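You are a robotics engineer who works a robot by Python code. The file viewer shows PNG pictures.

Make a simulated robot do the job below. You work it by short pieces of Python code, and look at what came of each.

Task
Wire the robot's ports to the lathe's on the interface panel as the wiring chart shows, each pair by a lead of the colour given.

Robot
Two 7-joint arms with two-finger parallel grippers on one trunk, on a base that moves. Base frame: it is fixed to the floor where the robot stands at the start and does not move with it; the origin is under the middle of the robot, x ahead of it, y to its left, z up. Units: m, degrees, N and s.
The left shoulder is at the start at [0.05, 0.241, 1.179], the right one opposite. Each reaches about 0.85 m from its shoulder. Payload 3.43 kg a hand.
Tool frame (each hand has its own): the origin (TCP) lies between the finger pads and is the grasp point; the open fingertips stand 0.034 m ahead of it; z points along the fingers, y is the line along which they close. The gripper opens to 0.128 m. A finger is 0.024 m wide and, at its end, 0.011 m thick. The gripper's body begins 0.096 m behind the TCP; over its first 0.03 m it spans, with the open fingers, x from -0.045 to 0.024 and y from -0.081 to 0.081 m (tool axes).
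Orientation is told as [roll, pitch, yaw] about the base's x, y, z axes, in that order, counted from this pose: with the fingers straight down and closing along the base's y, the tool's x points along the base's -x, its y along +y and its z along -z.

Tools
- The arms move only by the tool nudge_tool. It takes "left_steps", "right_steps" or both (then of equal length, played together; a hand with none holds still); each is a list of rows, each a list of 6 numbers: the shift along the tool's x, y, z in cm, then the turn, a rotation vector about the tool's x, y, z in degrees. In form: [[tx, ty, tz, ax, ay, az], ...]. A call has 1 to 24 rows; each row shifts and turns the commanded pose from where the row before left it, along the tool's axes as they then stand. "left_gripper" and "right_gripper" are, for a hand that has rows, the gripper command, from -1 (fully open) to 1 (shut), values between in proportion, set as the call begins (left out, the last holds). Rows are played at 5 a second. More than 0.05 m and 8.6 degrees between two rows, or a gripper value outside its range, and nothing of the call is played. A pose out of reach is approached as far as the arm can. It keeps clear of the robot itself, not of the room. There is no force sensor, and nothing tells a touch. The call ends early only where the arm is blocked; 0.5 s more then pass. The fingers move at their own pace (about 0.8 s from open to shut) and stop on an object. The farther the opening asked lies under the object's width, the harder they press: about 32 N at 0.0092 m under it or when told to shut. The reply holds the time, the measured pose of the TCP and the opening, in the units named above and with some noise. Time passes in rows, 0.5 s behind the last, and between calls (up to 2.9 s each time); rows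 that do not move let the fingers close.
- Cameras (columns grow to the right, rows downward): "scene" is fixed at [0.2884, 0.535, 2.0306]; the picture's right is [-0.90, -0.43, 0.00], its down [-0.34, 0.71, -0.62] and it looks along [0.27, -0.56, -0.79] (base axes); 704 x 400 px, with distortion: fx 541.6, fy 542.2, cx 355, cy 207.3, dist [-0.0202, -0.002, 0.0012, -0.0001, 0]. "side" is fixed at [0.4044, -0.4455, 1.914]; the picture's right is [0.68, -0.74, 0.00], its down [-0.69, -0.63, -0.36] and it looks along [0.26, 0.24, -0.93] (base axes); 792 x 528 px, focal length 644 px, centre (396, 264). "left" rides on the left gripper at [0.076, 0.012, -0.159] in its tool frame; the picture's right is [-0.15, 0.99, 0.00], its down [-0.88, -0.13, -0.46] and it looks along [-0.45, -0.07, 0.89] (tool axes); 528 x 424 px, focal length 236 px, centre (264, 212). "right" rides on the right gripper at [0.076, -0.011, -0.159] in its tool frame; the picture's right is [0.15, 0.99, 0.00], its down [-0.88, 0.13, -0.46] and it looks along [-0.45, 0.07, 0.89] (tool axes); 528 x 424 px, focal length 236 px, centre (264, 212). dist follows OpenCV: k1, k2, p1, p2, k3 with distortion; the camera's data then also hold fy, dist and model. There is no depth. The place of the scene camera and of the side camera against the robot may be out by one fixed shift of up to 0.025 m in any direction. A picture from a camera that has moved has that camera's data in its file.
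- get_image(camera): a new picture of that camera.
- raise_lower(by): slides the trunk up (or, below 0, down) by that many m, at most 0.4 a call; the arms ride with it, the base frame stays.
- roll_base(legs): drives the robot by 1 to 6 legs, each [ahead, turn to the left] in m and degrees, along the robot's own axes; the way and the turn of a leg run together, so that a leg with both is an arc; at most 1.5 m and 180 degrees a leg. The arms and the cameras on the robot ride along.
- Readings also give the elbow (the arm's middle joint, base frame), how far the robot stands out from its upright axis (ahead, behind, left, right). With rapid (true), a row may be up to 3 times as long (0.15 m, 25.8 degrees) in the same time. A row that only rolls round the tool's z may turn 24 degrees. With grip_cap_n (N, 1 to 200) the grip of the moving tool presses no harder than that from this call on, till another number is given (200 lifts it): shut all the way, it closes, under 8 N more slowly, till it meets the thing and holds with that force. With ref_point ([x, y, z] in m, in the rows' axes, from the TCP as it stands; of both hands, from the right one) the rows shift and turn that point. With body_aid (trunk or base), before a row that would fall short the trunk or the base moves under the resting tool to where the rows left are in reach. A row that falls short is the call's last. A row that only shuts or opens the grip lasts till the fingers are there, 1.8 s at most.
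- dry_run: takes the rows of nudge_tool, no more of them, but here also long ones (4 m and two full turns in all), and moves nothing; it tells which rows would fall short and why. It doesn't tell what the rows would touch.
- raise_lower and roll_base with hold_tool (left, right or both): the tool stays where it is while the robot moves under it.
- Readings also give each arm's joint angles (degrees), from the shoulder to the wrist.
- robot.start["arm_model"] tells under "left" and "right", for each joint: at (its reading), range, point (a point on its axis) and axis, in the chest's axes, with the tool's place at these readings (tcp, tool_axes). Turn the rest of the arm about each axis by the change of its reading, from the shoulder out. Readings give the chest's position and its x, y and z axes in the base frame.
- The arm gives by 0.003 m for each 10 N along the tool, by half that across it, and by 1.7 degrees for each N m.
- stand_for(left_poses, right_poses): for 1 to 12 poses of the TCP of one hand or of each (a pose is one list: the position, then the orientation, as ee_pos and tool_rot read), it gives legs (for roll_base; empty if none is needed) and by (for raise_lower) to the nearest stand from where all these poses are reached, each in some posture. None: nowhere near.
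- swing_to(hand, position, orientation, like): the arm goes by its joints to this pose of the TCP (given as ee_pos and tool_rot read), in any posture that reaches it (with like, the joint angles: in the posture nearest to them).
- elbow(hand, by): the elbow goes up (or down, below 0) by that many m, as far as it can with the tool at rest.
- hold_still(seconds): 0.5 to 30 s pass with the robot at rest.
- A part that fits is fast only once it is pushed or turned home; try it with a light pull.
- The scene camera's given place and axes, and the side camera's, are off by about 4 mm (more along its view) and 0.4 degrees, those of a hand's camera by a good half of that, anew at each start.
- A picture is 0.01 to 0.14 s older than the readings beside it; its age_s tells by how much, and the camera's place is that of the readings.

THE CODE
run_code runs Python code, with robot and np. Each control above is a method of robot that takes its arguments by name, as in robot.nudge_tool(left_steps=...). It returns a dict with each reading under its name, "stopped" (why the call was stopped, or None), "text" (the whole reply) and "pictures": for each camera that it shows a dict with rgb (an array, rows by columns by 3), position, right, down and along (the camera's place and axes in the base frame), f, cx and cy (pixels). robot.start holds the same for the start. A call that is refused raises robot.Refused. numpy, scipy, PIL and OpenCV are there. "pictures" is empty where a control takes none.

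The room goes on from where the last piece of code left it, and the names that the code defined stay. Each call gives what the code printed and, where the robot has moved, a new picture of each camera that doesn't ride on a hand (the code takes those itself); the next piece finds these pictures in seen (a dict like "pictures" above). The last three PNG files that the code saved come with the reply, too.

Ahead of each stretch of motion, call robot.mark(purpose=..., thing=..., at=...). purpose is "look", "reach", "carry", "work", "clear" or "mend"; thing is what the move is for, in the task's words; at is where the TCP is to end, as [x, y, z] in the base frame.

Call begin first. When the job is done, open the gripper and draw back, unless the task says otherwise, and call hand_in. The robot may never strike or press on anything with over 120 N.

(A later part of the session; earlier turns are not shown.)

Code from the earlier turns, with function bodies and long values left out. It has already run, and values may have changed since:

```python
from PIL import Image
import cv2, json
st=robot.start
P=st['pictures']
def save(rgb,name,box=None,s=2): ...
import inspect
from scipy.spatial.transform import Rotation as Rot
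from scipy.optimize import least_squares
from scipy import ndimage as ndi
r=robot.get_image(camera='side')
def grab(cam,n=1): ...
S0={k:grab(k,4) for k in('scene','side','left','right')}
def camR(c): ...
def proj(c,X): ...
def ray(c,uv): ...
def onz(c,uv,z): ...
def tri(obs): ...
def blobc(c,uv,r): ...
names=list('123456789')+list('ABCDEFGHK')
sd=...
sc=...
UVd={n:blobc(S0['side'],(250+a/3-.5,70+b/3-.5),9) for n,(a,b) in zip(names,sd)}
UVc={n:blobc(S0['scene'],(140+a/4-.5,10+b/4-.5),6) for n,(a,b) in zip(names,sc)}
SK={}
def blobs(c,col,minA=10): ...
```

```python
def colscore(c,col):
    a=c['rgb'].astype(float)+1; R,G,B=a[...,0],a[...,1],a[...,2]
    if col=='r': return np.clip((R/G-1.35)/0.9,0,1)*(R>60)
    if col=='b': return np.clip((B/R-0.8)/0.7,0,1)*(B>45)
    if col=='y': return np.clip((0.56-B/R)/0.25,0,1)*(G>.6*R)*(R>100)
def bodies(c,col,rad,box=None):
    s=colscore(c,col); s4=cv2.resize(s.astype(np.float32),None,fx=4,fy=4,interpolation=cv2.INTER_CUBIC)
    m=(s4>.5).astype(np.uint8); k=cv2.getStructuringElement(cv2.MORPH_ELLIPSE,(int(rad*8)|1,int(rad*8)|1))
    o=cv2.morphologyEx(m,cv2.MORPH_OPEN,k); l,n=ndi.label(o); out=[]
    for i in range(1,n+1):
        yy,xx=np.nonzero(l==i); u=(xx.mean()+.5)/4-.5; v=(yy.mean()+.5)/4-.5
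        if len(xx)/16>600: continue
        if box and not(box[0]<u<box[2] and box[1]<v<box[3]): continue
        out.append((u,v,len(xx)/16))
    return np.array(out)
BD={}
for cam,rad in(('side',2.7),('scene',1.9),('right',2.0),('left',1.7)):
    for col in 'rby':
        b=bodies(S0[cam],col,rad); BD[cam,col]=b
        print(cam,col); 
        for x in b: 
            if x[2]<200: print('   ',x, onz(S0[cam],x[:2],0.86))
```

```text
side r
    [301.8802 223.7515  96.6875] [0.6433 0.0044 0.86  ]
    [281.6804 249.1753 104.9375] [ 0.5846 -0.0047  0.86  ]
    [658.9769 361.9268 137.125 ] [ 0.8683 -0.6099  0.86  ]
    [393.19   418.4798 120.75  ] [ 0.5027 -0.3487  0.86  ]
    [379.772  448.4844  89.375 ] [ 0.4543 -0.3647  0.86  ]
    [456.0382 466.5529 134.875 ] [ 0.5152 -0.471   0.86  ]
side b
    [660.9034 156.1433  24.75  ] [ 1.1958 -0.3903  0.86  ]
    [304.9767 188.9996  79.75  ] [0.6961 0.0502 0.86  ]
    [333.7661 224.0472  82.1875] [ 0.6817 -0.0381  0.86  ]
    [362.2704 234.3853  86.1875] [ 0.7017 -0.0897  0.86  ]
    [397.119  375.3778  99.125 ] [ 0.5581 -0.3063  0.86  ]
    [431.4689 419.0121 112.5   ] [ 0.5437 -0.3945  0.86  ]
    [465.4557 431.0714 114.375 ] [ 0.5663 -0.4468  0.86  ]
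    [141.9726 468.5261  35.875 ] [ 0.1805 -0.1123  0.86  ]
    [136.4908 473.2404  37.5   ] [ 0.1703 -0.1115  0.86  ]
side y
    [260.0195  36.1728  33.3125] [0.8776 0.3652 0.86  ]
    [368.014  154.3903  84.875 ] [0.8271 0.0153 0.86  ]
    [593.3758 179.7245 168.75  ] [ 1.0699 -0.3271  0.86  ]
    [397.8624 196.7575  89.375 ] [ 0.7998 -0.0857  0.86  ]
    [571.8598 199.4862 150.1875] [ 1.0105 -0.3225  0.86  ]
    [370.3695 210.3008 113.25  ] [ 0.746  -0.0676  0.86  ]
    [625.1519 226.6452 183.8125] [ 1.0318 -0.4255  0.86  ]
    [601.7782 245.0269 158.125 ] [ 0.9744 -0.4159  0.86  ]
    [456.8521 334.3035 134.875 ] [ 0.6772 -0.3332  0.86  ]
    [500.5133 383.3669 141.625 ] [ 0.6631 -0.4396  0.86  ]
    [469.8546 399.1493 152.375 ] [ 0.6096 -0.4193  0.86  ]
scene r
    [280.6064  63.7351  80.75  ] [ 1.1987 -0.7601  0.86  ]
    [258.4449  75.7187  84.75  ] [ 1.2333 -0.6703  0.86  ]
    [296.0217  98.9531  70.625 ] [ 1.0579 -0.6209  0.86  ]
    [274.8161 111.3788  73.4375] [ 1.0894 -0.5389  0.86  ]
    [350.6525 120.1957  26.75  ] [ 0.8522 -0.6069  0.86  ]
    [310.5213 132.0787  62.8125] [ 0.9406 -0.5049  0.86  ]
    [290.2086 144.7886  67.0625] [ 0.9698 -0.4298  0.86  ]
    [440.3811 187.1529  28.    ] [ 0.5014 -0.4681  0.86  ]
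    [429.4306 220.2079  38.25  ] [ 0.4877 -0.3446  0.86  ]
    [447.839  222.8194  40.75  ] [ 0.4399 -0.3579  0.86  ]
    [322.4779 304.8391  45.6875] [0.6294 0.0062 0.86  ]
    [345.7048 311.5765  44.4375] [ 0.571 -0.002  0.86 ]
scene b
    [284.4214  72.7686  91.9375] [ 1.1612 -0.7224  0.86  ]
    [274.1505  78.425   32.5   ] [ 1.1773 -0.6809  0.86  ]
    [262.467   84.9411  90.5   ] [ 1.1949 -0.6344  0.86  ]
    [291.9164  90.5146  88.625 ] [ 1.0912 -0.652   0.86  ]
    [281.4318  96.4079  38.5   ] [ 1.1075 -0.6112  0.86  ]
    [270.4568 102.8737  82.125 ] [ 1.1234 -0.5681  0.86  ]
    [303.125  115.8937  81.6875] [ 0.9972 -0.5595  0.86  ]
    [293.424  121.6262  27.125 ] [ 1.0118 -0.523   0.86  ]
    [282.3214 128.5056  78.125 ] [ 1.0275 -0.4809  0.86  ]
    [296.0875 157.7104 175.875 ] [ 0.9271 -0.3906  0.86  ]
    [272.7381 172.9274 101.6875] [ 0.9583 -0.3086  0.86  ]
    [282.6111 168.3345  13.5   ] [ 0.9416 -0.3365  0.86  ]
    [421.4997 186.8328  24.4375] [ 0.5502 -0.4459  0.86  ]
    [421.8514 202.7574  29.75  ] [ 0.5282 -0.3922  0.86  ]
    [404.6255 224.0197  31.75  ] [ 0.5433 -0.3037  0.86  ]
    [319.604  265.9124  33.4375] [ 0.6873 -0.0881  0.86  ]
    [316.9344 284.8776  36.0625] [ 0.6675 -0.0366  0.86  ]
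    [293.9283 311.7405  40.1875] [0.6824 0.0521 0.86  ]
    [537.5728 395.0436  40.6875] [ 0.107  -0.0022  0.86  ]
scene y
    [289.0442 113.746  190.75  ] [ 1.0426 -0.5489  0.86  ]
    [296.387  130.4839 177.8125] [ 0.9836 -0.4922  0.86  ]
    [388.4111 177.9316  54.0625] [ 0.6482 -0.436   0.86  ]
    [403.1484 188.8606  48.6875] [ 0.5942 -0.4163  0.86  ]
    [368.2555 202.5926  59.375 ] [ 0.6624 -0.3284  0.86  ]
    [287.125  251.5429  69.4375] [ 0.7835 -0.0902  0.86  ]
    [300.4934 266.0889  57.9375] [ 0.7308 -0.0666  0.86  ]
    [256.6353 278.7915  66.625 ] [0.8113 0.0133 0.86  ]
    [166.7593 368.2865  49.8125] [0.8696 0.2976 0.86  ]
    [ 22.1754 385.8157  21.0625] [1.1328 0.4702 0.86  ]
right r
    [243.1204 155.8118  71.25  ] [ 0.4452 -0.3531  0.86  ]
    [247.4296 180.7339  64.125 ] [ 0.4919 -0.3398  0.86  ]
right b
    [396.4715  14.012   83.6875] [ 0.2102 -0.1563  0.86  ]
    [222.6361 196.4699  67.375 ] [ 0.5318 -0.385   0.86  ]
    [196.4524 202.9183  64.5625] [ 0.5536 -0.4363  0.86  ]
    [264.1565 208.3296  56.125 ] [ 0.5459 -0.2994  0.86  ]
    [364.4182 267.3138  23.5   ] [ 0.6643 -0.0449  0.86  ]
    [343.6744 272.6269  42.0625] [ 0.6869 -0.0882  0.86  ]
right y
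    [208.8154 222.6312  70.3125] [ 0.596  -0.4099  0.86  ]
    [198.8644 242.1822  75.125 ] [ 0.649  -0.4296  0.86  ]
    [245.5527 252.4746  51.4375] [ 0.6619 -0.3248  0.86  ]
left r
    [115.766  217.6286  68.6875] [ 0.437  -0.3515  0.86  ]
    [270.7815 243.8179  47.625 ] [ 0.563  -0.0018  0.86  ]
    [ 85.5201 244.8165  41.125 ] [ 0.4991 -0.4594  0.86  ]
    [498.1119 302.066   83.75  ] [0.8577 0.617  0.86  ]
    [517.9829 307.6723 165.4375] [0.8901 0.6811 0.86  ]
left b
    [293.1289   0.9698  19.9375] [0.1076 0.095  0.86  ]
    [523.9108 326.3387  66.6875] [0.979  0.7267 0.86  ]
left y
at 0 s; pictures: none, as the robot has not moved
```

```python
plug_guess={'Y1L':(.7998,-.0857),'Y1R':(.6631,-.4396),'Y2L':(.8271,.0153),'Y2R':(.6772,-.3332),'Y3L':(.746,-.0676),'Y3R':(.6096,-.4193),
'B1L':(.7017,-.0897),'B1R':(.5663,-.4468),'B2L':(.6817,-.0381),'B2R':(.5437,-.3945),'B3L':(.6961,.0502),'B3R':(.5581,-.3063),
'R1L':(.6433,.0044),'R1R':(.5027,-.3487),'R2L':(.5846,-.0047),'R2R':(.4543,-.3647),'R3N':(.5152,-.471),'R3F':(.8683,-.6099)}
OB=[]
for n,g in plug_guess.items():
    for cam in S0:
        b=BD[cam,n[0].lower()]
        if len(b)==0: continue
        e=[np.linalg.norm(onz(S0[cam],x[:2],.86)[:2]-g) for x in b]; i=int(np.argmin(e))
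        if e[i]<.03 and not(cam=='side' and n=='R2R') and not (cam=='right' and n in('B2L',)): OB.append((cam,n,b[i,:2],1.0 if n[0]=='Y' else .5))
for n in names: OB+=[('side',n,UVd[n],.15),('scene',n,UVc[n],.2)]
def adj(c,dp,dr):
    c=dict(c); R=Rot.from_rotvec(dr).as_matrix(); c['position']=c['position']+dp
    for k in('right','down','along'): c[k]=R@c[k]
    return c
pn=list(plug_guess)
def unpack(x):
    sh=x[:3]; C={}
    for i,cam in enumerate(('side','scene','left','right')):
        C[cam]=adj(S0[cam],x[3+6*i:6+6*i]+(sh if i<2 else 0),x[6+6*i:9+6*i])
    zp,zs,x0,y0,an,pit,gap=x[27:34]
    dv=np.array([np.cos(an),np.sin(an),0]); sv=np.array([-np.sin(an),np.cos(an),0])
    X={n:np.array([x0,y0,zs])-sv*pit*(i%9-4)+dv*gap*(i//9) for i,n in enumerate(names)}
    for i,n in enumerate(pn): X[n]=np.array([x[34+2*i],x[35+2*i],zp])
    return C,X
def res(x):
    C,X=unpack(x); r=[(proj(C[cam],X[n])[0]-uv)/s for cam,n,uv,s in OB]
    r.append(x[:3]/.014)
    for i in range(4): r+= [x[3+6*i:6+6*i]/(.004 if i<2 else .002), x[6+6*i:9+6*i]/np.radians(.35 if i<2 else .2)]
    return np.concatenate(r)
x0=np.r_[np.zeros(27),.86,.893,.79,-.285,np.radians(-21.3),.0556,.063,np.array([plug_guess[n] for n in pn]).ravel()]
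so=least_squares(res,x0,loss='soft_l1',x_scale=.001); x=so.x
print(x[:27].reshape(-1,3)); print(x[27:34],np.degrees(x[31]))
cov=np.linalg.inv(so.jac.T@so.jac); print('sd',np.sqrt(np.diag(cov))[27:34])
CC,XX=unpack(x)
an=x[31]; dv=np.array([np.cos(an),np.sin(an),0]); sv=np.array([-np.sin(an),np.cos(an),0]); up=np.array([0,0,1.])
RT=np.array([dv,sv,up])
T=lambda X: np.asarray(X)@RT.T
B=lambda X: np.asarray(X)@RT
for n in XX: print(n,XX[n],T(XX[n]))
for cam,n,uv,s in OB:
    e=proj(CC[cam],XX[n])[0]-uv
    if np.linalg.norm(e)>.6: print(cam,n,e)
pts={'panel FL top':((250+373/3,70+150/3),(140+362/4,10+1062/4)),'panel BL top':((250+594/3,70+58/3),(140+223/4,10+910/4)),
'panel BR':((250+1111/3,70+887/3),(140+893/4,10+472/4)),'panel FR':((250+860/3,70+1019/3),(140+1037/4,10+578/4)),
'chart BL':((470+46/4,407/4),(140+305/4,10+765/4)),'chart BR':((470+562/4,1217/4),(140+790/4,10+459/4)),'chart TR':((470+1234/4,760/4),(140+627/4,10+57/4))}
for k,(a,b) in pts.items():
    X,e=tri([(CC['side'],np.array(a)-.5),(CC['scene'],np.array(b)-.5)]); print(k,T(X),np.round(e,4))
zt=x[27]-.007
for k,uv in {'corner FR':(387,522),'corner BR':(732,341),'front seam':(229,170),'edge':(150,0)}.items(): print(k,T(onz(CC['side'],uv,zt)))
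for k,uv in {'shelf':(560,55),'shelf2':(700,100),'door':(450,150)}.items(): print(k,T(onz(CC['scene'],uv,0)))
for k,uv in {'legR':(470/2.5,370/2.5),'legL':(730/2.5,425/2.5),'legL2':(1005/2.5,485/2.5),'wheel':(530/2.5,190/2.5),'wheel2':(720/2.5,160/2.5)}.items(): print(k,T(onz(CC['left'],uv,0)),onz(CC['left'],uv,0))
print(tri([(CC['left'],(530/2.5,190/2.5)),(CC['right'],(855/2.5,95/2.5))]))
```

```text
[[-0.0022  0.0046 -0.0058]
 [-0.0036  0.0013 -0.0003]
 [-0.0022  0.0025  0.0016]
 [ 0.0032 -0.0009 -0.0001]
 [ 0.0017  0.0001  0.0057]
 [ 0.0015  0.0018  0.    ]
 [ 0.0048 -0.0023  0.001 ]
 [-0.0014 -0.002   0.0001]
 [-0.0028  0.0017  0.0007]]
[ 0.8459  0.8801  0.792  -0.2786 -0.3674  0.0558  0.064 ] -21.05119518432042
sd [0.0041 0.004  0.0043 0.0032 0.0034 0.0004 0.0005]
1 [ 0.8722 -0.0701  0.8801] [0.8392 0.2478 0.8801]
2 [ 0.8522 -0.1223  0.8801] [0.8392 0.192  0.8801]
3 [ 0.8321 -0.1744  0.8801] [0.8392 0.1362 0.8801]
4 [ 0.8121 -0.2265  0.8801] [0.8392 0.0803 0.8801]
5 [ 0.792  -0.2786  0.8801] [0.8392 0.0245 0.8801]
6 [ 0.772  -0.3307  0.8801] [ 0.8392 -0.0313  0.8801]
7 [ 0.7519 -0.3828  0.8801] [ 0.8392 -0.0871  0.8801]
8 [ 0.7318 -0.4349  0.8801] [ 0.8392 -0.143   0.8801]
9 [ 0.7118 -0.487   0.8801] [ 0.8392 -0.1988  0.8801]
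A [ 0.932  -0.0931  0.8801] [0.9032 0.2478 0.8801]
B [ 0.9119 -0.1452  0.8801] [0.9032 0.192  0.8801]
C [ 0.8918 -0.1973  0.8801] [0.9032 0.1362 0.8801]
D [ 0.8718 -0.2494  0.8801] [0.9032 0.0803 0.8801]
E [ 0.8517 -0.3016  0.8801] [0.9032 0.0245 0.8801]
F [ 0.8317 -0.3537  0.8801] [ 0.9032 -0.0313  0.8801]
G [ 0.8116 -0.4058  0.8801] [ 0.9032 -0.0871  0.8801]
H [ 0.7916 -0.4579  0.8801] [ 0.9032 -0.143   0.8801]
K [ 0.7715 -0.51    0.8801] [ 0.9032 -0.1988  0.8801]
Y1L [ 0.792  -0.0812  0.8459] [0.7683 0.2087 0.8459]
Y1R [ 0.6566 -0.4354  0.8459] [ 0.7692 -0.1705  0.8459]
Y2L [0.8193 0.0209 0.8459] [0.7571 0.3138 0.8459]
Y2R [ 0.6704 -0.3278  0.8459] [ 0.7434 -0.0651  0.8459]
Y3L [ 0.7385 -0.0615  0.8459] [0.7113 0.2079 0.8459]
Y3R [ 0.6024 -0.4151  0.8459] [ 0.7114 -0.171   0.8459]
B1L [ 0.6946 -0.0837  0.8459] [0.6783 0.1714 0.8459]
B1R [ 0.5588 -0.443   0.8459] [ 0.6806 -0.2127  0.8459]
B2L [ 0.6741 -0.0318  0.8459] [0.6405 0.2125 0.8459]
B2R [ 0.5361 -0.3901  0.8459] [ 0.6404 -0.1715  0.8459]
B3L [0.6885 0.0572 0.8459] [0.622  0.3007 0.8459]
B3R [ 0.5505 -0.3015  0.8459] [ 0.622  -0.0836  0.8459]
R1L [0.6355 0.011  0.8459] [0.5892 0.2385 0.8459]
R1R [ 0.4948 -0.3437  0.8459] [ 0.5853 -0.1431  0.8459]
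R2L [0.5765 0.0019 0.8459] [0.5373 0.2089 0.8459]
R2R [ 0.4463 -0.357   0.8459] [ 0.5448 -0.1728  0.8459]
R3N [ 0.5082 -0.4672  0.8459] [ 0.6421 -0.2535  0.8459]
R3F [ 0.8633 -0.6064  0.8459] [ 1.0235 -0.2559  0.8459]
scene Y1L [-1.1638  1.0638]
side Y1L [0.3132 1.042 ]
scene Y2L [-0.7625  0.4698]
side Y2L [0.1867 0.7668]
scene Y2R [ 0.327 -0.638]
panel FL top [0.7924 0.3609 0.877 ] [0.0001 0.0001]
panel BL top [0.9484 0.3611 0.8765] [0.0001 0.0001]
panel BR [ 0.9468 -0.2335  0.8802] [0.0013 0.0013]
panel FR [ 0.792  -0.2336  0.881 ] [0.0006 0.0006]
chart BL [0.9637 0.2732 0.9384] [0.0006 0.0006]
chart BR [ 0.9639 -0.1462  0.9374] [0.0009 0.0009]
chart TR [ 1.1145 -0.1453  1.1972] [0.0002 0.0002]
corner FR [ 0.5085 -0.2789  0.8389]
corner BR [ 1.1586 -0.2808  0.8389]
front seam [0.5105 0.4042 0.8389]
edge [0.5066 0.8565 0.8389]
shelf [ 1.2546 -2.2105  0.    ]
shelf2 [ 0.4717 -2.4473  0.    ]
door [ 1.1829 -1.0961  0.    ]
legR [ 0.5739 -0.2363  0.    ] [ 0.4507 -0.4267  0.    ]
legL [0.5685 0.3697 0.    ] [0.6634 0.1409 0.    ]
legL2 [0.5667 1.0764 0.    ] [0.9155 0.801  0.    ]
wheel [ 0.1937 -0.1474  0.    ] [ 0.1279 -0.2072  0.    ]
wheel2 [0.0621 0.206  0.    ] [0.132  0.1699 0.    ]
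(array([ 0.1613, -0.1282,  0.4408]), [np.float64(0.000542297703215075), np.float64(0.0005422977032150121)])
at 0 s; pictures: none, as the robot has not moved
```

```python
AM=st['arm_model']
def fk(q,side='left',full=False):
    m=AM[side]; R=np.eye(3); t=np.zeros(3); pts=[];axs=[]
    for i in range(7):
        p=np.array(m['point'][i]); a=np.array(m['axis'][i]); a=a/np.linalg.norm(a)
        pts.append(R@p+t); axs.append(R@a)
        Ri=Rot.from_rotvec(a*np.radians(q[i]-m['at'][i])).as_matrix()
        t=R@(p-Ri@p)+t; R=R@Ri
    P_=R@np.array(m['tcp'])+t; RR=R@np.array(m['tool_axes']).T
    return (P_,RR,np.array(pts),np.array(axs)) if full else (P_,RR)
LIM=np.array(AM['left']['range'])
def ik(p,R,q0,side='left',iters=60,null=True):
    q=np.array(q0,float); mid=LIM.mean(1); half=(LIM[:,1]-LIM[:,0])/2
    for it in range(iters):
        P_,RR,pts,axs=fk(q,side,True)
        e=np.r_[p-P_,Rot.from_matrix(R@RR.T).as_rotvec()*.2]
        J=np.r_[np.cross(axs,P_-pts).T,axs.T*.2]
        Jp=J.T@np.linalg.inv(J@J.T+1e-4*np.eye(6))
        dq=Jp@e
        if null and it<iters-8:
            u=(q-mid)/half; g=-.25*u**7-.02*u
            dq+=(np.eye(7)-Jp@J)@g
        s=np.abs(dq).max(); 
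        if s>.3: dq*=.3/s
        q=np.clip(q+np.degrees(dq),LIM[:,0],LIM[:,1])
    P_,RR=fk(q,side)
    return q,np.linalg.norm(p-P_)+.2*np.linalg.norm(Rot.from_matrix(R@RR.T).as_rotvec()),np.minimum(q-LIM[:,0],LIM[:,1]-q).min()
R0=np.diag([-1.,1,-1])
def rpy2R(r): return Rot.from_euler('xyz',r,degrees=True).as_matrix()@R0
def R2rpy(R): return Rot.from_matrix(R@R0.T).as_euler('xyz',degrees=True)
def hdir(az): return np.cos(np.radians(az))*dv+np.sin(np.radians(az))*sv   # az 0: into the table, 90: left
def Rpick(az,th):
    a=hdir(az); t=np.radians(th); z=np.sin(t)*a-np.cos(t)*up; x=np.cos(t)*a+np.sin(t)*up
    return np.array([x,np.cross(z,x),z]).T
def Rins(az,th):
    h=hdir(az); t=np.radians(th); z=-np.sin(t)*up+np.cos(t)*h; x=-np.cos(t)*up-np.sin(t)*h
    return np.array([x,np.cross(z,x),z]).T
def tochest(p,R,bd,bs,hd,zc):
    Rb=np.array([hdir(hd),hdir(hd+90),up]).T; o=B([bd,bs,zc])
    return Rb.T@(p-o),Rb.T@R
def test(bd,bs,hd,zc,th=50,azi=60,verbose=False):
    L=[]
    for n in('Y2L','R2L','B3L','Y1L'): R=Rpick(90,th); L.append((n,XX[n]-.03*R[:,2],R,[60,30,-40,90,-60,80,-60]))
    for n in('Y2R','R2R','B1R','Y1R'): R=Rpick(-90,th); L.append((n,XX[n]-.03*R[:,2],R,[60,30,-40,90,30,80,60]))
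    R=Rpick(0,40); L.append(('R3F',XX['R3F']-.03*R[:,2],R,[60,30,-40,90,-20,80,0]))
    for n in('1','A','7','G'): R=Rins(-azi,th); L.append((n+'l',XX[n]+.03*up-.03*R[:,2],R,[60,30,-40,90,0,60,-120]))
    for n in('3','C','9','K'): R=Rins(azi,th); L.append((n+'r',XX[n]+.03*up-.03*R[:,2],R,[60,30,-40,90,-60,60,120]))
    out=[]
    for n,p,R,q0 in L:
        q,e,m=ik(*tochest(p,R,bd,bs,hd,zc),q0,iters=40); out.append((n,e,m))
        if verbose: print(n,np.round(q),round(e,4),round(m), T(B([bd,bs,zc])+np.array([hdir(hd),hdir(hd+90),up]).T@fk(q,full=True)[2][3]))
    return out
test(.18,-.17,0,1.2,verbose=True)
```

```text
Y2L [  91.   23. -139.   56. -104.   80. -172.] 0.1995 0 [0.5206 0.1806 1.1908]
R2L [ 104.   25. -146.  115. -102.   89. -172.] 0.032 0 [0.5116 0.1918 1.2511]
B3L [ 106.   31. -147.   97. -105.   80. -172.] 0.1547 0 [0.494  0.2235 1.2597]
Y1L [  87.   12. -131.   50. -104.   89. -172.] 0.1911 0 [0.5353 0.1207 1.1706]
Y2R [ 62.  35. -72.  60. -60.  66. -84.] 0.0 49 [0.4654 0.2343 1.0797]
R2R [ 35.  45. -59. 114. -97.  52. -43.] 0.0 30 [0.371  0.2762 1.0141]
B1R [ 59.  29. -76.  80. -75.  50. -58.] 0.0 52 [0.4725 0.204  1.0584]
Y1R [ 65.  20. -76.  50. -61.  61. -79.] 0.0 43 [0.503  0.1581 1.08  ]
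R3F [  71.  -23. -110.    2. -106.   38.   44.] 0.1367 0 [ 0.4899 -0.0673  1.1011]
1l [  76.   37.  -56.   13.  -76.   82. -172.] 0.3499 0 [0.4826 0.2446 1.1491]
Al [  78.   33.  -62.   10.  -70.   77. -172.] 0.3898 0 [0.4952 0.2264 1.1548]
7l [  70.   30.  -70.   67.  -90.   56. -172.] 0.14 0 [0.4928 0.2113 1.1118]
Gl [  74.   15.  -64.   36.  -87.   61. -172.] 0.2036 0 [0.5246 0.1345 1.1247]
3r [  15.  -23.   -2.  127. -164.   80.  172.] 0.6044 0 [ 0.3218 -0.0506  0.9293]
Cr [  29.  -23.    7.  111. -164.   72.  172.] 0.5712 0 [ 0.3846 -0.0476  0.9581]
9r [ -29.  -23.  -35.  124. -164.   67.  172.] 0.733 0 [ 0.109  -0.0605  0.9459]
Kr [  19.  -23.   -1.   89. -164.   52.  172.] 0.371 0 [ 0.3401 -0.0503  0.9361]
at 0 s; pictures: none, as the robot has not moved
```

```python
import time
def test(bd,bs,hd,zc,th=50,azl=-70,azr=45,verbose=False):
    L=[]
    for n in('Y2L','R2L','B3L','Y1L'): R=Rpick(90,th); L.append((n,XX[n]-.03*R[:,2],R,[60,30,-60,90,0,80,110]))
    for n in('Y2R','R2R','B1R','Y1R'): R=Rpick(-90,th); L.append((n,XX[n]-.03*R[:,2],R,[60,30,-60,90,-70,80,-60]))
    R=Rpick(0,40); L.append(('R3F',XX['R3F']-.03*R[:,2],R,[60,30,-40,90,-20,80,0]))
    for n in('1','A','7','G'): R=Rins(azl,th); L.append((n+'l',XX[n]+.03*up-.03*R[:,2],R,[60,30,-60,90,-70,60,120]))
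    for n in('3','C','9','K'): R=Rins(azr,th); L.append((n+'r',XX[n]+.03*up-.03*R[:,2],R,[60,30,-60,90,0,60,-120]))
    out=[]
    for n,p,R,q0 in L:
        q,e,m=ik(*tochest(p,R,bd,bs,hd,zc),q0,iters=40); out.append((n,e,m))
        if verbose: print(n,np.round(q),round(e,4),round(m), T(B([bd,bs,zc])+np.array([hdir(hd),hdir(hd+90),up]).T@fk(q,full=True)[2][3]))
    return out
t0=time.time()
for a in [(.22,-.17,0,1.2),(.2,-.15,-20,1.2),(.22,-.10,-30,1.2)]:
    print(a); test(*a,verbose=True)
print(time.time()-t0)
```

```text
(0.22, -0.17, 0, 1.2)
Y2L [  81.   37. -112.   70. -127.   95.  132.] 0.0 20 [0.525  0.2426 1.1544]
R2L [  78.   44. -116.  122. -121.  115.  172.] 0.0205 0 [0.4969 0.2753 1.1424]
B3L [  79.   54. -112.  106. -131.  107.  150.] 0.0 8 [0.4629 0.3106 1.1563]
Y1L [  83.   22. -115.   65. -119.   99.  139.] 0.0 16 [0.5603 0.1722 1.1555]
Y2R [ 52.  41. -61.  74. -69.  66. -76.] 0.0 49 [0.4707 0.2593 1.0558]
R2R [  38.   50.  -69.  122. -101.   44.  -36.] 0.0 22 [0.4072 0.2975 1.0374]
B1R [ 52.  32. -70.  91. -85.  51. -51.] 0.0 53 [0.4881 0.2211 1.0375]
Y1R [ 57.  26. -66.  66. -74.  61. -69.] 0.0 49 [0.5151 0.1904 1.051 ]
R3F [  75.  -16. -111.   19. -115.   43.   59.] 0.1134 7 [ 0.5517 -0.0299  1.1167]
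1l [ 77.  39. -62.  13. -72.  90.  81.] 0.0072 11 [0.5184 0.2514 1.1522]
Al [ 82.  31. -60.   2. -77.  88.  79.] 0.06 0 [0.5437 0.2149 1.1695]
7l [ 72.  35. -76.  72. -79.  57. 138.] 0.0 34 [0.525  0.2313 1.1237]
Gl [ 75.  21. -73.  44. -75.  63. 122.] 0.0 42 [0.5584 0.1637 1.1311]
3r [  93.   35. -110.   90. -127.   82.  -71.] 0.0 33 [0.5344 0.2341 1.2071]
Cr [  91.   27. -109.   70. -124.   75.  -81.] 0.0 38 [0.5555 0.1934 1.199 ]
9r [  84.  -23. -105.   30. -121.   89.  -74.] 0.0512 0 [ 0.5458 -0.0678  1.1661]
Kr [  82.  -23. -112.    6. -115.   78.  -88.] 0.1789 0 [ 0.544  -0.0671  1.1519]
(0.2, -0.15, -20, 1.2)
Y2L [  73.   67. -101.   88. -131.  100.  138.] 0.0 15 [0.5481 0.2756 1.1556]
R2L [  55.   68.  -96.  133. -127.  115.  172.] 0.071 0 [0.5268 0.2862 1.1215]
B3L [  55.   81.  -90.  118. -134.  109.  155.] 0.0 6 [0.4869 0.3242 1.1599]
Y1L [  81.   52. -111.   84. -121.  104.  148.] 0.0 11 [0.5993 0.2082 1.1602]
Y2R [ 31.  68. -48.  90. -59.  53. -76.] 0.0 54 [0.5002 0.297  1.0954]
R2R [  20.   71.  -58.  132. -111.   29.  -22.] 0.0 12 [0.4751 0.3128 1.0947]
B1R [ 39.  56. -60. 105. -87.  41. -42.] 0.0 39 [0.5332 0.2491 1.062 ]
Y1R [ 43.  53. -55.  85. -72.  52. -63.] 0.0 59 [0.5481 0.2319 1.0622]
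R3F [  75.   -9. -100.    2. -112.   43.   48.] 0.0219 0 [ 0.5791 -0.1064  1.1184]
1l [ 46.  77. -48.  46. -55.  81.  90.] 0.0 34 [0.497  0.3166 1.1516]
Al [ 64.  60. -37.  21. -83.  90.  85.] 0.0213 19 [0.5643 0.2544 1.1421]
7l [ 60.  64. -65.  90. -82.  53. 146.] 0.0 26 [0.5507 0.2663 1.1309]
Gl [ 66.  54. -66.  70. -77.  58. 135.] 0.0 37 [0.5836 0.2221 1.1261]
3r [  87.   64. -102.  106. -133.   90.  -68.] 0.0 25 [0.5641 0.2626 1.1878]
Cr [  88.   57. -103.   89. -131.   83.  -75.] 0.0 32 [0.5879 0.2315 1.1905]
9r [  93.    3. -114.   59. -109.   93.  -56.] 0.0 22 [ 0.6197 -0.0511  1.2062]
Kr [  87.   -5. -109.   32. -115.   87.  -73.] 0.0 18 [ 0.6024 -0.0869  1.1759]
(0.22, -0.1, -30, 1.2)
Y2L [  59.   80.  -90.  102. -129.  104.  148.] 0.0 11 [0.5898 0.3132 1.1621]
R2L [  34.   68.  -81.  141. -125.  115.  172.] 0.1511 0 [0.5914 0.2884 1.0924]
B3L [  40.   88.  -83.  129. -130.  108.  170.] 0.0 2 [0.5565 0.3412 1.1794]
Y1L [  77.   63. -107.   97. -119.  109.  159.] 0.0 6 [0.6486 0.2411 1.1594]
Y2R [ 18.  83. -47. 104. -48.  35. -79.] 0.0 40 [0.5619 0.3344 1.1551]
R2R [  -8.   66.  -35.  139. -135.   34.   -3.] 0.0 5 [0.5221 0.3269 1.0647]
B1R [  33.   64.  -59.  115. -101.   32.  -24.] 0.0 29 [0.5977 0.2734 1.0783]
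Y1R [ 34.  64. -53.  98. -75.  40. -53.] 0.0 46 [0.6013 0.2733 1.0846]
R3F [  79.    9. -102.   31. -123.   53.   71.] 0.0 29 [ 0.6611 -0.0402  1.1348]
1l [ 29. 104. -67.  71. -17.  60.  79.] 0.0 43 [0.5187 0.3587 1.2526]
Al [ 32.  88. -48.  50. -39.  73.  88.] 0.0 42 [0.5607 0.3387 1.1836]
7l [ 49.  77. -58. 104. -87.  45. 159.] 0.0 13 [0.5947 0.3067 1.1516]
Gl [ 57.  69. -62.  87. -81.  50. 148.] 0.0 24 [0.6218 0.2738 1.1383]
3r [  81.   75.  -97.  117. -134.   98.  -60.] 0.0 17 [0.6158 0.2896 1.182 ]
Cr [  84.   70.  -99.  102. -133.   91.  -67.] 0.0 24 [0.6341 0.2672 1.1843]
9r [  95.    9. -116.   67. -105.   95.  -47.] 0.0 20 [ 0.6673 -0.0421  1.2176]
Kr [  90.    7. -112.   48. -111.   92.  -61.] 0.0 23 [ 0.6611 -0.0561  1.1929]
0.9596240520477295
at 0 s; pictures: none, as the robot has not moved
```

```python
from PIL import ImageDraw
def overlay(c,name,pts=None,lines=None,box=None,s=3):
    im=Image.fromarray(c['rgb']); box=box or (0,0,im.width,im.height); box=tuple(int(b) for b in box)
    im=im.crop(box); im=im.resize((int(im.width*s),int(im.height*s)),Image.BICUBIC); d=ImageDraw.Draw(im)
    f=lambda uv:((uv[0]+.5-box[0])*s,(uv[1]+.5-box[1])*s)
    for k,X in (pts or {}).items():
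        u,v=f(proj(c,X)[0]); d.line([u-5,v,u+5,v],fill=(0,255,0)); d.line([u,v-5,u,v+5],fill=(0,255,0)); d.text((u+6,v+3),str(k),fill=(0,255,0))
    for L in lines or []:
        d.line([f(q) for q in proj(c,np.array(L))],fill=(0,255,255))
    if name: im.save(name)
    return im
for side,nm in(('left','a.png'),('right','b.png')):
    p=np.array(st[side+'_ee_pos']); R=rpy2R(st[side+'_tool_rot']); L=[]
    for sg in(-1,1):
        L.append([p+R@np.array([a,sg*.064,b]) for a,b in((-.012,-.02),(-.012,.034),(.012,.034),(.012,-.02))])
    overlay(S0[side],nm,{'tcp':p},L,(120,140,440,290),4.5)
    c=S0[side]; print(side,R.T@(c['position']-p),camR(c)@R)
def mirror(p,R):
    M=np.diag([1,-1,1.]); return M@p, M@R@M
def test2(bd,bs,zc,th=50,verbose=True):
    L=[]
    for n in('Y2R','R2R','B1R','Y1R'): R=Rpick(-90,th); L.append((n,XX[n]-.03*R[:,2],R,[60,30,-60,90,-70,80,-60]))
    for az,t in((-135,45),(-150,40),(-180,35)): R=Rpick(az,t); L.append(('R3N%d'%az,XX['R3N']-.03*R[:,2],R,[60,30,-60,90,-30,80,-130]))
    R=Rpick(0,40); L.append(('R3F',XX['R3F']-.03*R[:,2],R,[60,30,-40,90,-60,80,40]))
    for n in('1','A','5','E','9','K'):
        for az in(20,0,-20,-40):
            R=Rins(az,th); L.append((n+' %d'%az,XX[n]+.03*up-.03*R[:,2],R,[80,30,-90,90,-100,60,-120]))
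    for n,p,R,q0 in L:
        q,e,m=ik(*tochest(p,R,bd,bs,0,zc),q0,iters=60)
        print(n,np.round(q),round(e,4),round(m), T(B([bd,bs,zc])+RT.T@fk(q,full=True)[2][3]))
test2(.26,.025,1.2)
```

```text
left [ 0.0776  0.012  -0.159 ] [[-0.1459  0.9893  0.0018]
 [-0.8812 -0.1291 -0.4549]
 [-0.4498 -0.0679  0.8906]]
right [ 0.0763 -0.0114 -0.1584] [[ 0.1445  0.9895 -0.    ]
 [-0.8801  0.1285 -0.4571]
 [-0.4523  0.0661  0.8894]]
Y2R [ 57.  24. -75.  82. -84.  48. -50.] 0.0 47 [0.5571 0.373  1.045 ]
R2R [  44.   15.  -82.  111. -132.   49.   -2.] 0.0 32 [0.524  0.329  0.9838]
B1R [ 61.   5. -86.  79. -99.  39. -26.] 0.0 28 [0.5814 0.273  1.049 ]
Y1R [ 62.   4. -79.  61. -81.  46. -52.] 0.0 27 [0.5867 0.2685 1.0588]
R3N-135 [  70.  -23.  -84.   11.  -64.   80. -100.] 0.1485 0 [0.5711 0.1267 1.1056]
R3N-150 [  72.  -23.  -89.    2.  -64.   88. -111.] 0.2489 0 [0.5748 0.1266 1.1167]
R3N-180 [  76.  -23.  -93.   24.  -72.   89. -119.] 0.2016 0 [0.579  0.1266 1.1317]
R3F [  74.  -17. -109.   19. -128.   54.   74.] 0.3745 6 [0.5873 0.1569 1.1124]
1 20 [  91.   40. -107.  109. -136.   78.  -80.] 0.0 28 [0.5586 0.4523 1.1968]
1 0 [  81.   52.  -95.  113. -139.   65. -106.] 0.0 25 [0.512  0.4995 1.1653]
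1 -20 [  80.   60.  -94.  111. -126.   48. -136.] 0.0 33 [0.4794 0.5247 1.1692]
1 -40 [  86.   62. -100.  101.  -95.   37. -172.] 0.0267 0 [0.4723 0.5305 1.1839]
A 20 [  90.   35. -106.   93. -133.   71.  -88.] 0.0 31 [0.5763 0.426  1.1963]
A 0 [  85.   45.  -98.   98. -133.   58. -112.] 0.0 31 [0.5414 0.4719 1.1754]
A -20 [  87.   51. -101.   95. -117.   42. -143.] 0.0 29 [0.5194 0.495  1.1846]
A -40 [  76.   52.  -85.   84.  -91.   44. -172.] 0.0667 0 [0.5096 0.4993 1.1523]
5 20 [  95.   -1. -112.   83. -122.   81.  -68.] 0.0 22 [0.6191 0.2413 1.2192]
5 0 [  94.   10. -110.   95. -130.   71.  -81.] 0.0 33 [0.6181 0.3032 1.2151]
5 -20 [  89.   22. -105.  101. -134.   59. -105.] 0.0 30 [0.6046 0.3643 1.1901]
5 -40 [  90.   29. -105.   99. -121.   42. -134.] 0.0 38 [0.5906 0.3992 1.1941]
E 20 [  91.   -4. -109.   66. -122.   76.  -80.] 0.0 19 [0.6181 0.226  1.1995]
E 0 [  92.    8. -108.   80. -127.   64.  -93.] 0.0 31 [0.6198 0.2888 1.2028]
E -20 [  89.   18. -105.   85. -126.   52. -116.] 0.0 38 [0.6111 0.3421 1.1913]
E -40 [  91.   23. -108.   82. -106.   36. -150.] 0.0 22 [0.6035 0.3679 1.1999]
9 20 [  80.  -23. -100.   21. -130.   82.  -87.] 0.3505 0 [0.5829 0.1269 1.1487]
9 0 [  82.  -23. -100.   41. -130.   73.  -97.] 0.141 0 [0.5845 0.1269 1.1581]
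9 -20 [  86.  -20. -103.   57. -125.   60. -108.] 0.0 3 [0.5935 0.1416 1.1748]
9 -40 [  87.  -11. -104.   63. -116.   46. -131.] 0.0 12 [0.6099 0.1872 1.1811]
K 20 [  79.  -23. -104.    2. -124.   75.  -99.] 0.4597 0 [0.5813 0.1271 1.1402]
K 0 [  80.  -23. -101.   14. -125.   62. -112.] 0.2977 0 [0.5831 0.1269 1.1493]
K -20 [  82.  -23. -100.   32. -120.   52. -127.] 0.0715 0 [0.5847 0.1268 1.1592]
K -40 [  84.  -18. -100.   38. -104.   43. -154.] 0.0 5 [0.5955 0.1491 1.164 ]
at 0 s; pictures: a.png, b.png
```

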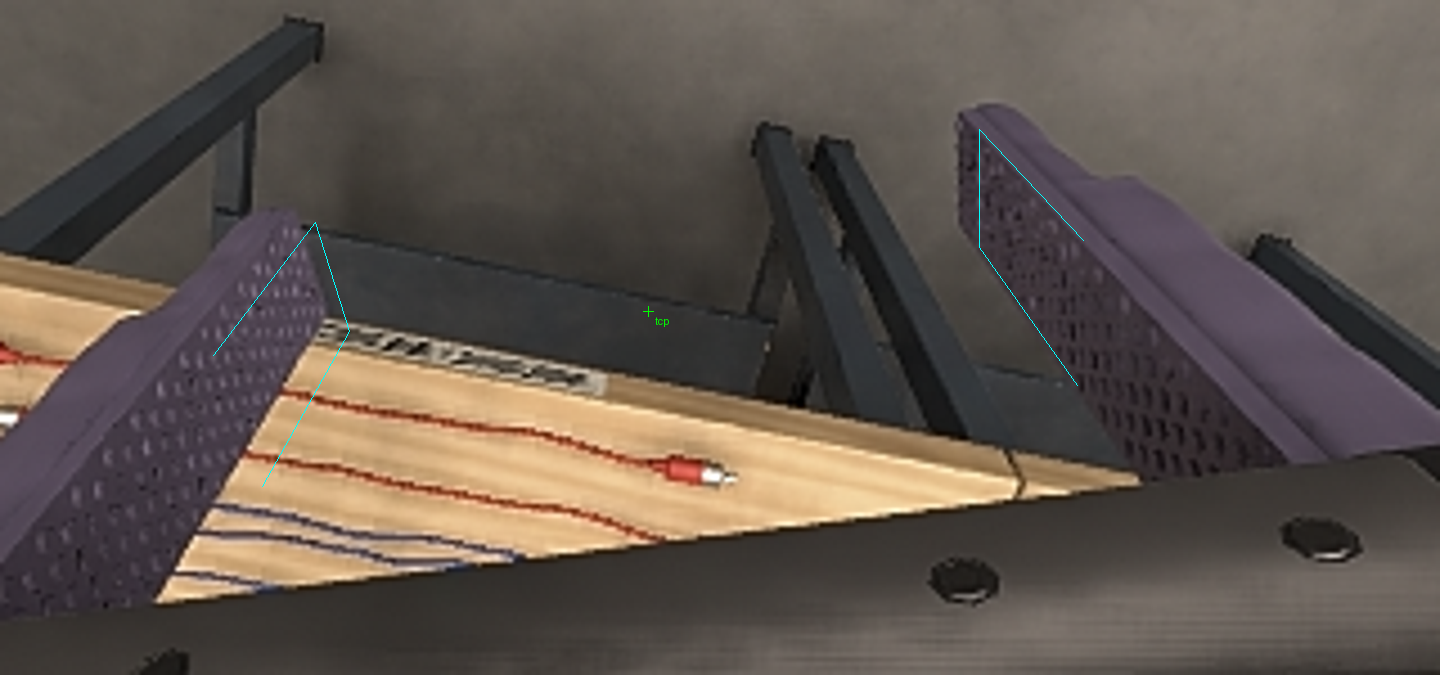

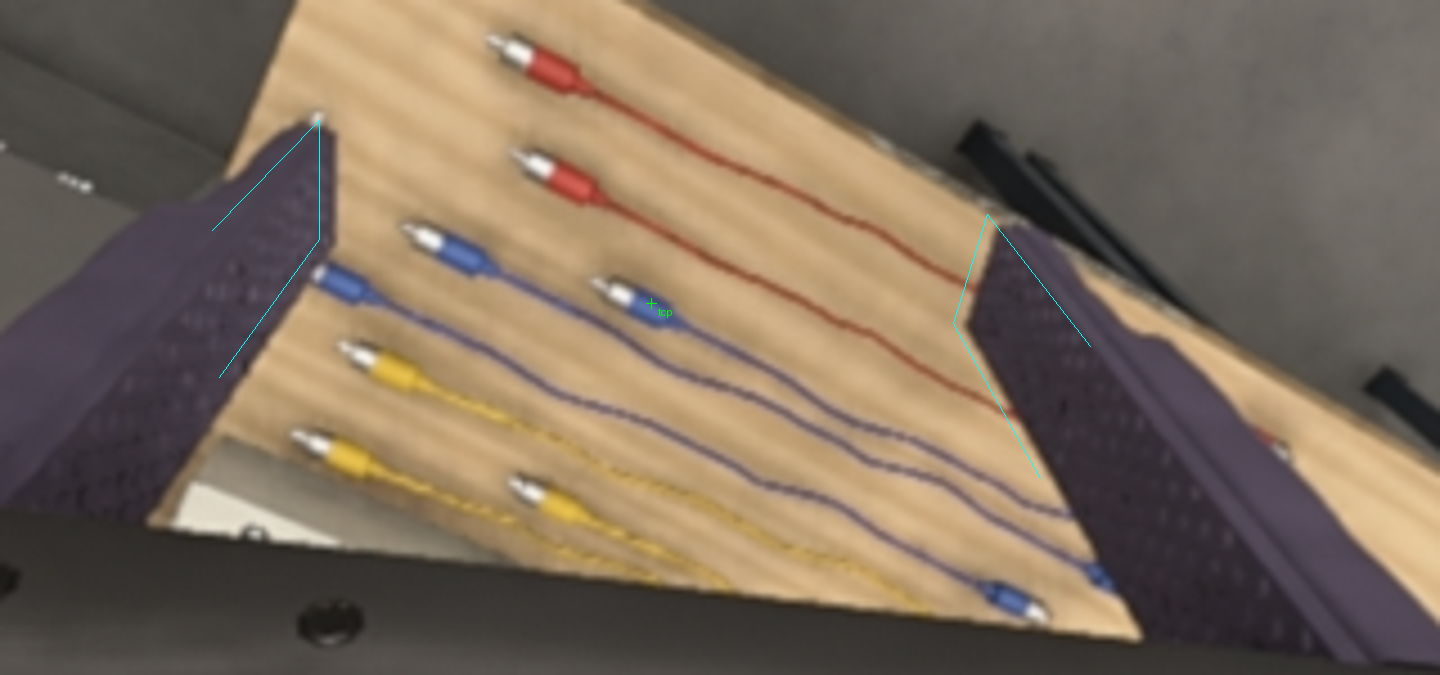

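```python
def best(side,p,R,base,seeds):
    o=None
    for q0 in seeds:
        q,e,m=ik(*tochest(p,R,*base),q0,side,iters=45)
        sc=m if e<.002 else -100*e
        if o is None or sc>o[0]: o=(sc,q)
    return o
def plan(base,th=48,verbose=False):
    out={}
    for n in('Y1','Y2','Y3','B1','B3','R2'):
        for side,e,az in(('left','R',-90),('right','L',90)):
            R=Rpick(az,th); out[n+e]=best(side,XX[n+e]-.03*R[:,2],R,base,[[60,30,-70,90,-80,50,-50]])
    R=Rpick(0,40); out['R3F']=best('right',XX['R3F']-.03*R[:,2],R,base,[[60,30,-70,60,-80,50,20]])
    R=Rpick(180,35); out['R3N']=best('right',XX['R3N']-.03*R[:,2],R,base,[[90,50,-90,80,-60,100,-150]])
    for side,ns,sg in(('left','A68E1',1),('right','H3KBG9',-1)):
        for n in ns:
            o=[(best(side,XX[n]+.03*up-.03*Rins(az*sg,th)[:,2],Rins(az*sg,th),base,[[80,30,-90,90,-120,60,-110]]),az) for az in(0,-15,-30)]
            o=max(o,key=lambda t:t[0][0]); out[side[0]+n+'@%d'%o[1]]=o[0]
    if verbose:
        for k,v in out.items(): print(k,round(v[0]),np.round(v[1]))
    return {k:round(v[0]) for k,v in out.items()}
for base in[(.26,.03,0,1.18),(.29,.03,0,1.18),(.29,.05,0,1.18),(.29,.03,0,1.22),(.29,.03,0,1.12),(.31,.04,0,1.18)]:
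    print(base,plan(base))
plan((.29,.04,0,1.18),verbose=True)
```

```text
(0.26, 0.03, 0, 1.18) {'Y1R': 26, 'Y1L': 30, 'Y2R': 47, 'Y2L': 11, 'Y3R': 32, 'Y3L': 36, 'B1R': 27, 'B1L': 45, 'B3R': 34, 'B3L': 24, 'R2R': 32, 'R2L': 27, 'R3F': 46, 'R3N': 14, 'lA@-15': 39, 'l6@-30': 34, 'l8@-30': 19, 'lE@-30': 43, 'l1@-15': 30, 'rH@-15': 36, 'r3@-30': 31, 'rK@-15': 37, 'rB@-30': 17, 'rG@-15': 34, 'r9@-15': 30}
(0.29, 0.03, 0, 1.18) {'Y1R': 30, 'Y1L': 34, 'Y2R': 49, 'Y2L': 15, 'Y3R': 34, 'Y3L': 38, 'B1R': 28, 'B1L': 42, 'B3R': 28, 'B3L': 24, 'R2R': 27, 'R2L': 23, 'R3F': 39, 'R3N': 15, 'lA@-15': 36, 'l6@-15': 31, 'l8@-30': 20, 'lE@-30': 38, 'l1@-15': 23, 'rH@-15': 33, 'r3@-30': 32, 'rK@-15': 37, 'rB@-30': 19, 'rG@-30': 34, 'r9@-15': 23}
(0.29, 0.05, 0, 1.18) {'Y1R': 26, 'Y1L': 37, 'Y2R': 46, 'Y2L': 19, 'Y3R': 31, 'Y3L': 42, 'B1R': 24, 'B1L': 40, 'B3R': 30, 'B3L': 28, 'R2R': 27, 'R2L': 20, 'R3F': 41, 'R3N': 15, 'lA@-15': 34, 'l6@-30': 31, 'l8@-30': 16, 'lE@-30': 38, 'l1@-30': 26, 'rH@-15': 34, 'r3@-30': 31, 'rK@-15': 37, 'rB@-30': 23, 'rG@-15': 31, 'r9@-15': 24}
(0.29, 0.03, 0, 1.22) {'Y1R': 28, 'Y1L': 32, 'Y2R': 48, 'Y2L': 13, 'Y3R': 33, 'Y3L': 37, 'B1R': 27, 'B1L': 45, 'B3R': 33, 'B3L': 24, 'R2R': 25, 'R2L': 24, 'R3F': 38, 'R3N': 18, 'lA@-15': 30, 'l6@-15': 26, 'l8@-30': 19, 'lE@-30': 32, 'l1@-30': 25, 'rH@-30': 27, 'r3@-30': 27, 'rK@-15': 31, 'rB@-30': 18, 'rG@-30': 36, 'r9@-15': 24}
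(0.29, 0.03, 0, 1.12) {'Y1R': 31, 'Y1L': 35, 'Y2R': 48, 'Y2L': 17, 'Y3R': 35, 'Y3L': 39, 'B1R': 29, 'B1L': 38, 'B3R': 23, 'B3L': 24, 'R2R': 23, 'R2L': 18, 'R3F': 43, 'R3N': 12, 'lA@-15': 36, 'l6@-30': 40, 'l8@-30': 21, 'lE@-30': 45, 'l1@-15': 21, 'rH@-15': 36, 'r3@-30': 33, 'rK@-15': 36, 'rB@-30': 20, 'rG@-15': 38, 'r9@-15': 22}
(0.31, 0.04, 0, 1.18) {'Y1R': 30, 'Y1L': 37, 'Y2R': 48, 'Y2L': 19, 'Y3R': 33, 'Y3L': 41, 'B1R': 27, 'B1L': 37, 'B3R': 26, 'B3L': 26, 'R2R': 23, 'R2L': 19, 'R3F': 37, 'R3N': 16, 'lA@-15': 33, 'l6@-15': 30, 'l8@-30': 18, 'lE@-30': 35, 'l1@-30': 24, 'rH@-15': 31, 'r3@-30': 30, 'rK@-15': 34, 'rB@-30': 22, 'rG@-30': 35, 'r9@-15': 19}
Y1R 28 [ 66.   5. -83.  70. -87.  44. -38.]
Y1L 35 [ 64.  12. -82.  77. -87.  45. -39.]
Y2R 48 [ 61.  25. -80.  91. -89.  46. -37.]
Y2L 17 [ 67.  -6. -86.  61. -87.  42. -36.]
Y3R 32 [ 64.   9. -86.  85. -99.  41. -22.]
Y3L 40 [ 63.  17. -84.  91. -98.  43. -25.]
B1R 26 [  64.    3.  -89.   85. -106.   40.  -13.]
B1L 41 [  60.   25.  -83.  103. -104.   43.  -20.]
B3R 29 [  54.   28.  -83.  115. -116.   46.   -9.]
B3L 26 [  61.    3.  -90.   95. -121.   43.    2.]
R2R 27 [  49.   11.  -87.  115. -137.   54.   10.]
R2L 22 [  44.   19.  -84.  122. -137.   56.    7.]
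R3F 40 [  75.   39.  -88.   67. -124.   45.   42.]
R3N 15 [  85.   48. -104.   86.  -71.  100. -142.]
lA@-15 35 [  83.   54.  -94.  106. -129.   51. -128.]
l6@-30 31 [  91.   16. -104.  101. -133.   57. -107.]
l8@-30 18 [  92.   -5. -105.   82. -128.   56. -105.]
lE@-30 38 [  90.   23. -103.   93. -126.   49. -122.]
l1@-30 24 [  83.   66.  -96.  116. -119.   42. -148.]
rH@-15 33 [  84.   50.  -95.  106. -131.   53. -124.]
r3@-30 32 [  92.   11. -105.   98. -132.   57. -106.]
rK@-15 38 [  83.   58.  -94.  106. -126.   48. -133.]
rB@-30 21 [  91.   -2. -105.   73. -122.   50. -118.]
rG@-30 32 [  89.   46. -101.  102. -120.   42. -140.]
r9@-15 24 [  75.   66.  -87.  120. -133.   54. -128.]
at 0 s; pictures: none, as the robot has not moved
```

```python
robot.mark(purpose='reach',thing='leads and interface panel',at=[0.57,-0.143,1.186])
r=robot.roll_base(legs=[[0.285,-21.0]])
print(r['text'])
LAST=r
S1={k:grab(k,4) for k in('left','right','side','scene')}
for k,nm in(('left','a.png'),('right','b.png')):
    overlay(S1[k],nm,XX,None,(60,60,480,300),3.3)
    print(S1[k]['all'])
```

```text
clock: 2.1
left_ee_pos: [0.5686, -0.143, 1.1857]
left_tool_rot: [0.0, -0.2, -21.3]
left_opening: 0.1281
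left_joint angles: [118.4, 15.3, -73.0, 101.8, -56.8, 106.0, -84.5]
left_elbow: [0.6799, 0.1195, 1.3273]
right_ee_pos: [0.5461, -0.4995, 1.1326]
right_tool_rot: [-0.1, 0.0, -21.2]
right_opening: 0.1278
right_joint angles: [-24.9, 129.8, 38.7, 101.8, -53.8, 89.2, -146.7]
right_elbow: [0.25, -0.5459, 1.3609]
trunk travel left (down, up): [-0.35, 0.051]
robot x, y, heading: [0.275, -0.0515, -21.1]
stands out: [0.458, 0.28, 0.363, 0.546]
chest position: [0.2772, -0.0514, 1.1797]
chest axes: [[0.9328, -0.3605, 0.0006], [0.3605, 0.9328, 0.0], [-0.0006, 0.0002, 1.0]]
[{'position': array([ 0.5001, -0.1062,  1.3443]), 'right': array([0.4937, 0.8697, 0.001 ]), 'down': array([ 0.7735, -0.4396,  0.4567]), 'along': array([ 0.3976, -0.2246, -0.8897])}, {'position': array([ 0.5001, -0.1062,  1.3443]), 'right': array([0.4937, 0.8697, 0.001 ]), 'down': array([ 0.7735, -0.4396,  0.4567]), 'along': array([ 0.3976, -0.2246, -0.8897])}, {'position': array([ 0.5001, -0.1062,  1.3443]), 'right': array([0.4937, 0.8697, 0.001 ]), 'down': array([ 0.7735, -0.4396,  0.4567]), 'along': array([ 0.3976, -0.2246, -0.8897])}, {'position': array([ 0.5001, -0.1062,  1.3443]), 'right': array([0.4937, 0.8697, 0.001 ]), 'down': array([ 0.7735, -0.4396,  0.4567]), 'along': array([ 0.3976, -0.2246, -0.8897])}]
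[{'position': array([ 0.4706, -0.4819,  1.2914]), 'right': array([0.2201, 0.9754, 0.0016]), 'down': array([ 0.8675, -0.1965,  0.457 ]), 'along': array([ 0.4461, -0.0992, -0.8895])}, {'position': array([ 0.4706, -0.4819,  1.2914]), 'right': array([0.2201, 0.9754, 0.0016]), 'down': array([ 0.8675, -0.1965,  0.457 ]), 'along': array([ 0.4461, -0.0992, -0.8895])}, {'position': array([ 0.4706, -0.4819,  1.2914]), 'right': array([0.2201, 0.9754, 0.0016]), 'down': array([ 0.8675, -0.1965,  0.457 ]), 'along': array([ 0.4461, -0.0992, -0.8895])}, {'position': array([ 0.4706, -0.4819,  1.2914]), 'right': array([0.2201, 0.9754, 0.0016]), 'down': array([ 0.8675, -0.1965,  0.457 ]), 'along': array([ 0.4461, -0.0992, -0.8895])}]
at 2 s; pictures: scene, side, a.png, b.png
```

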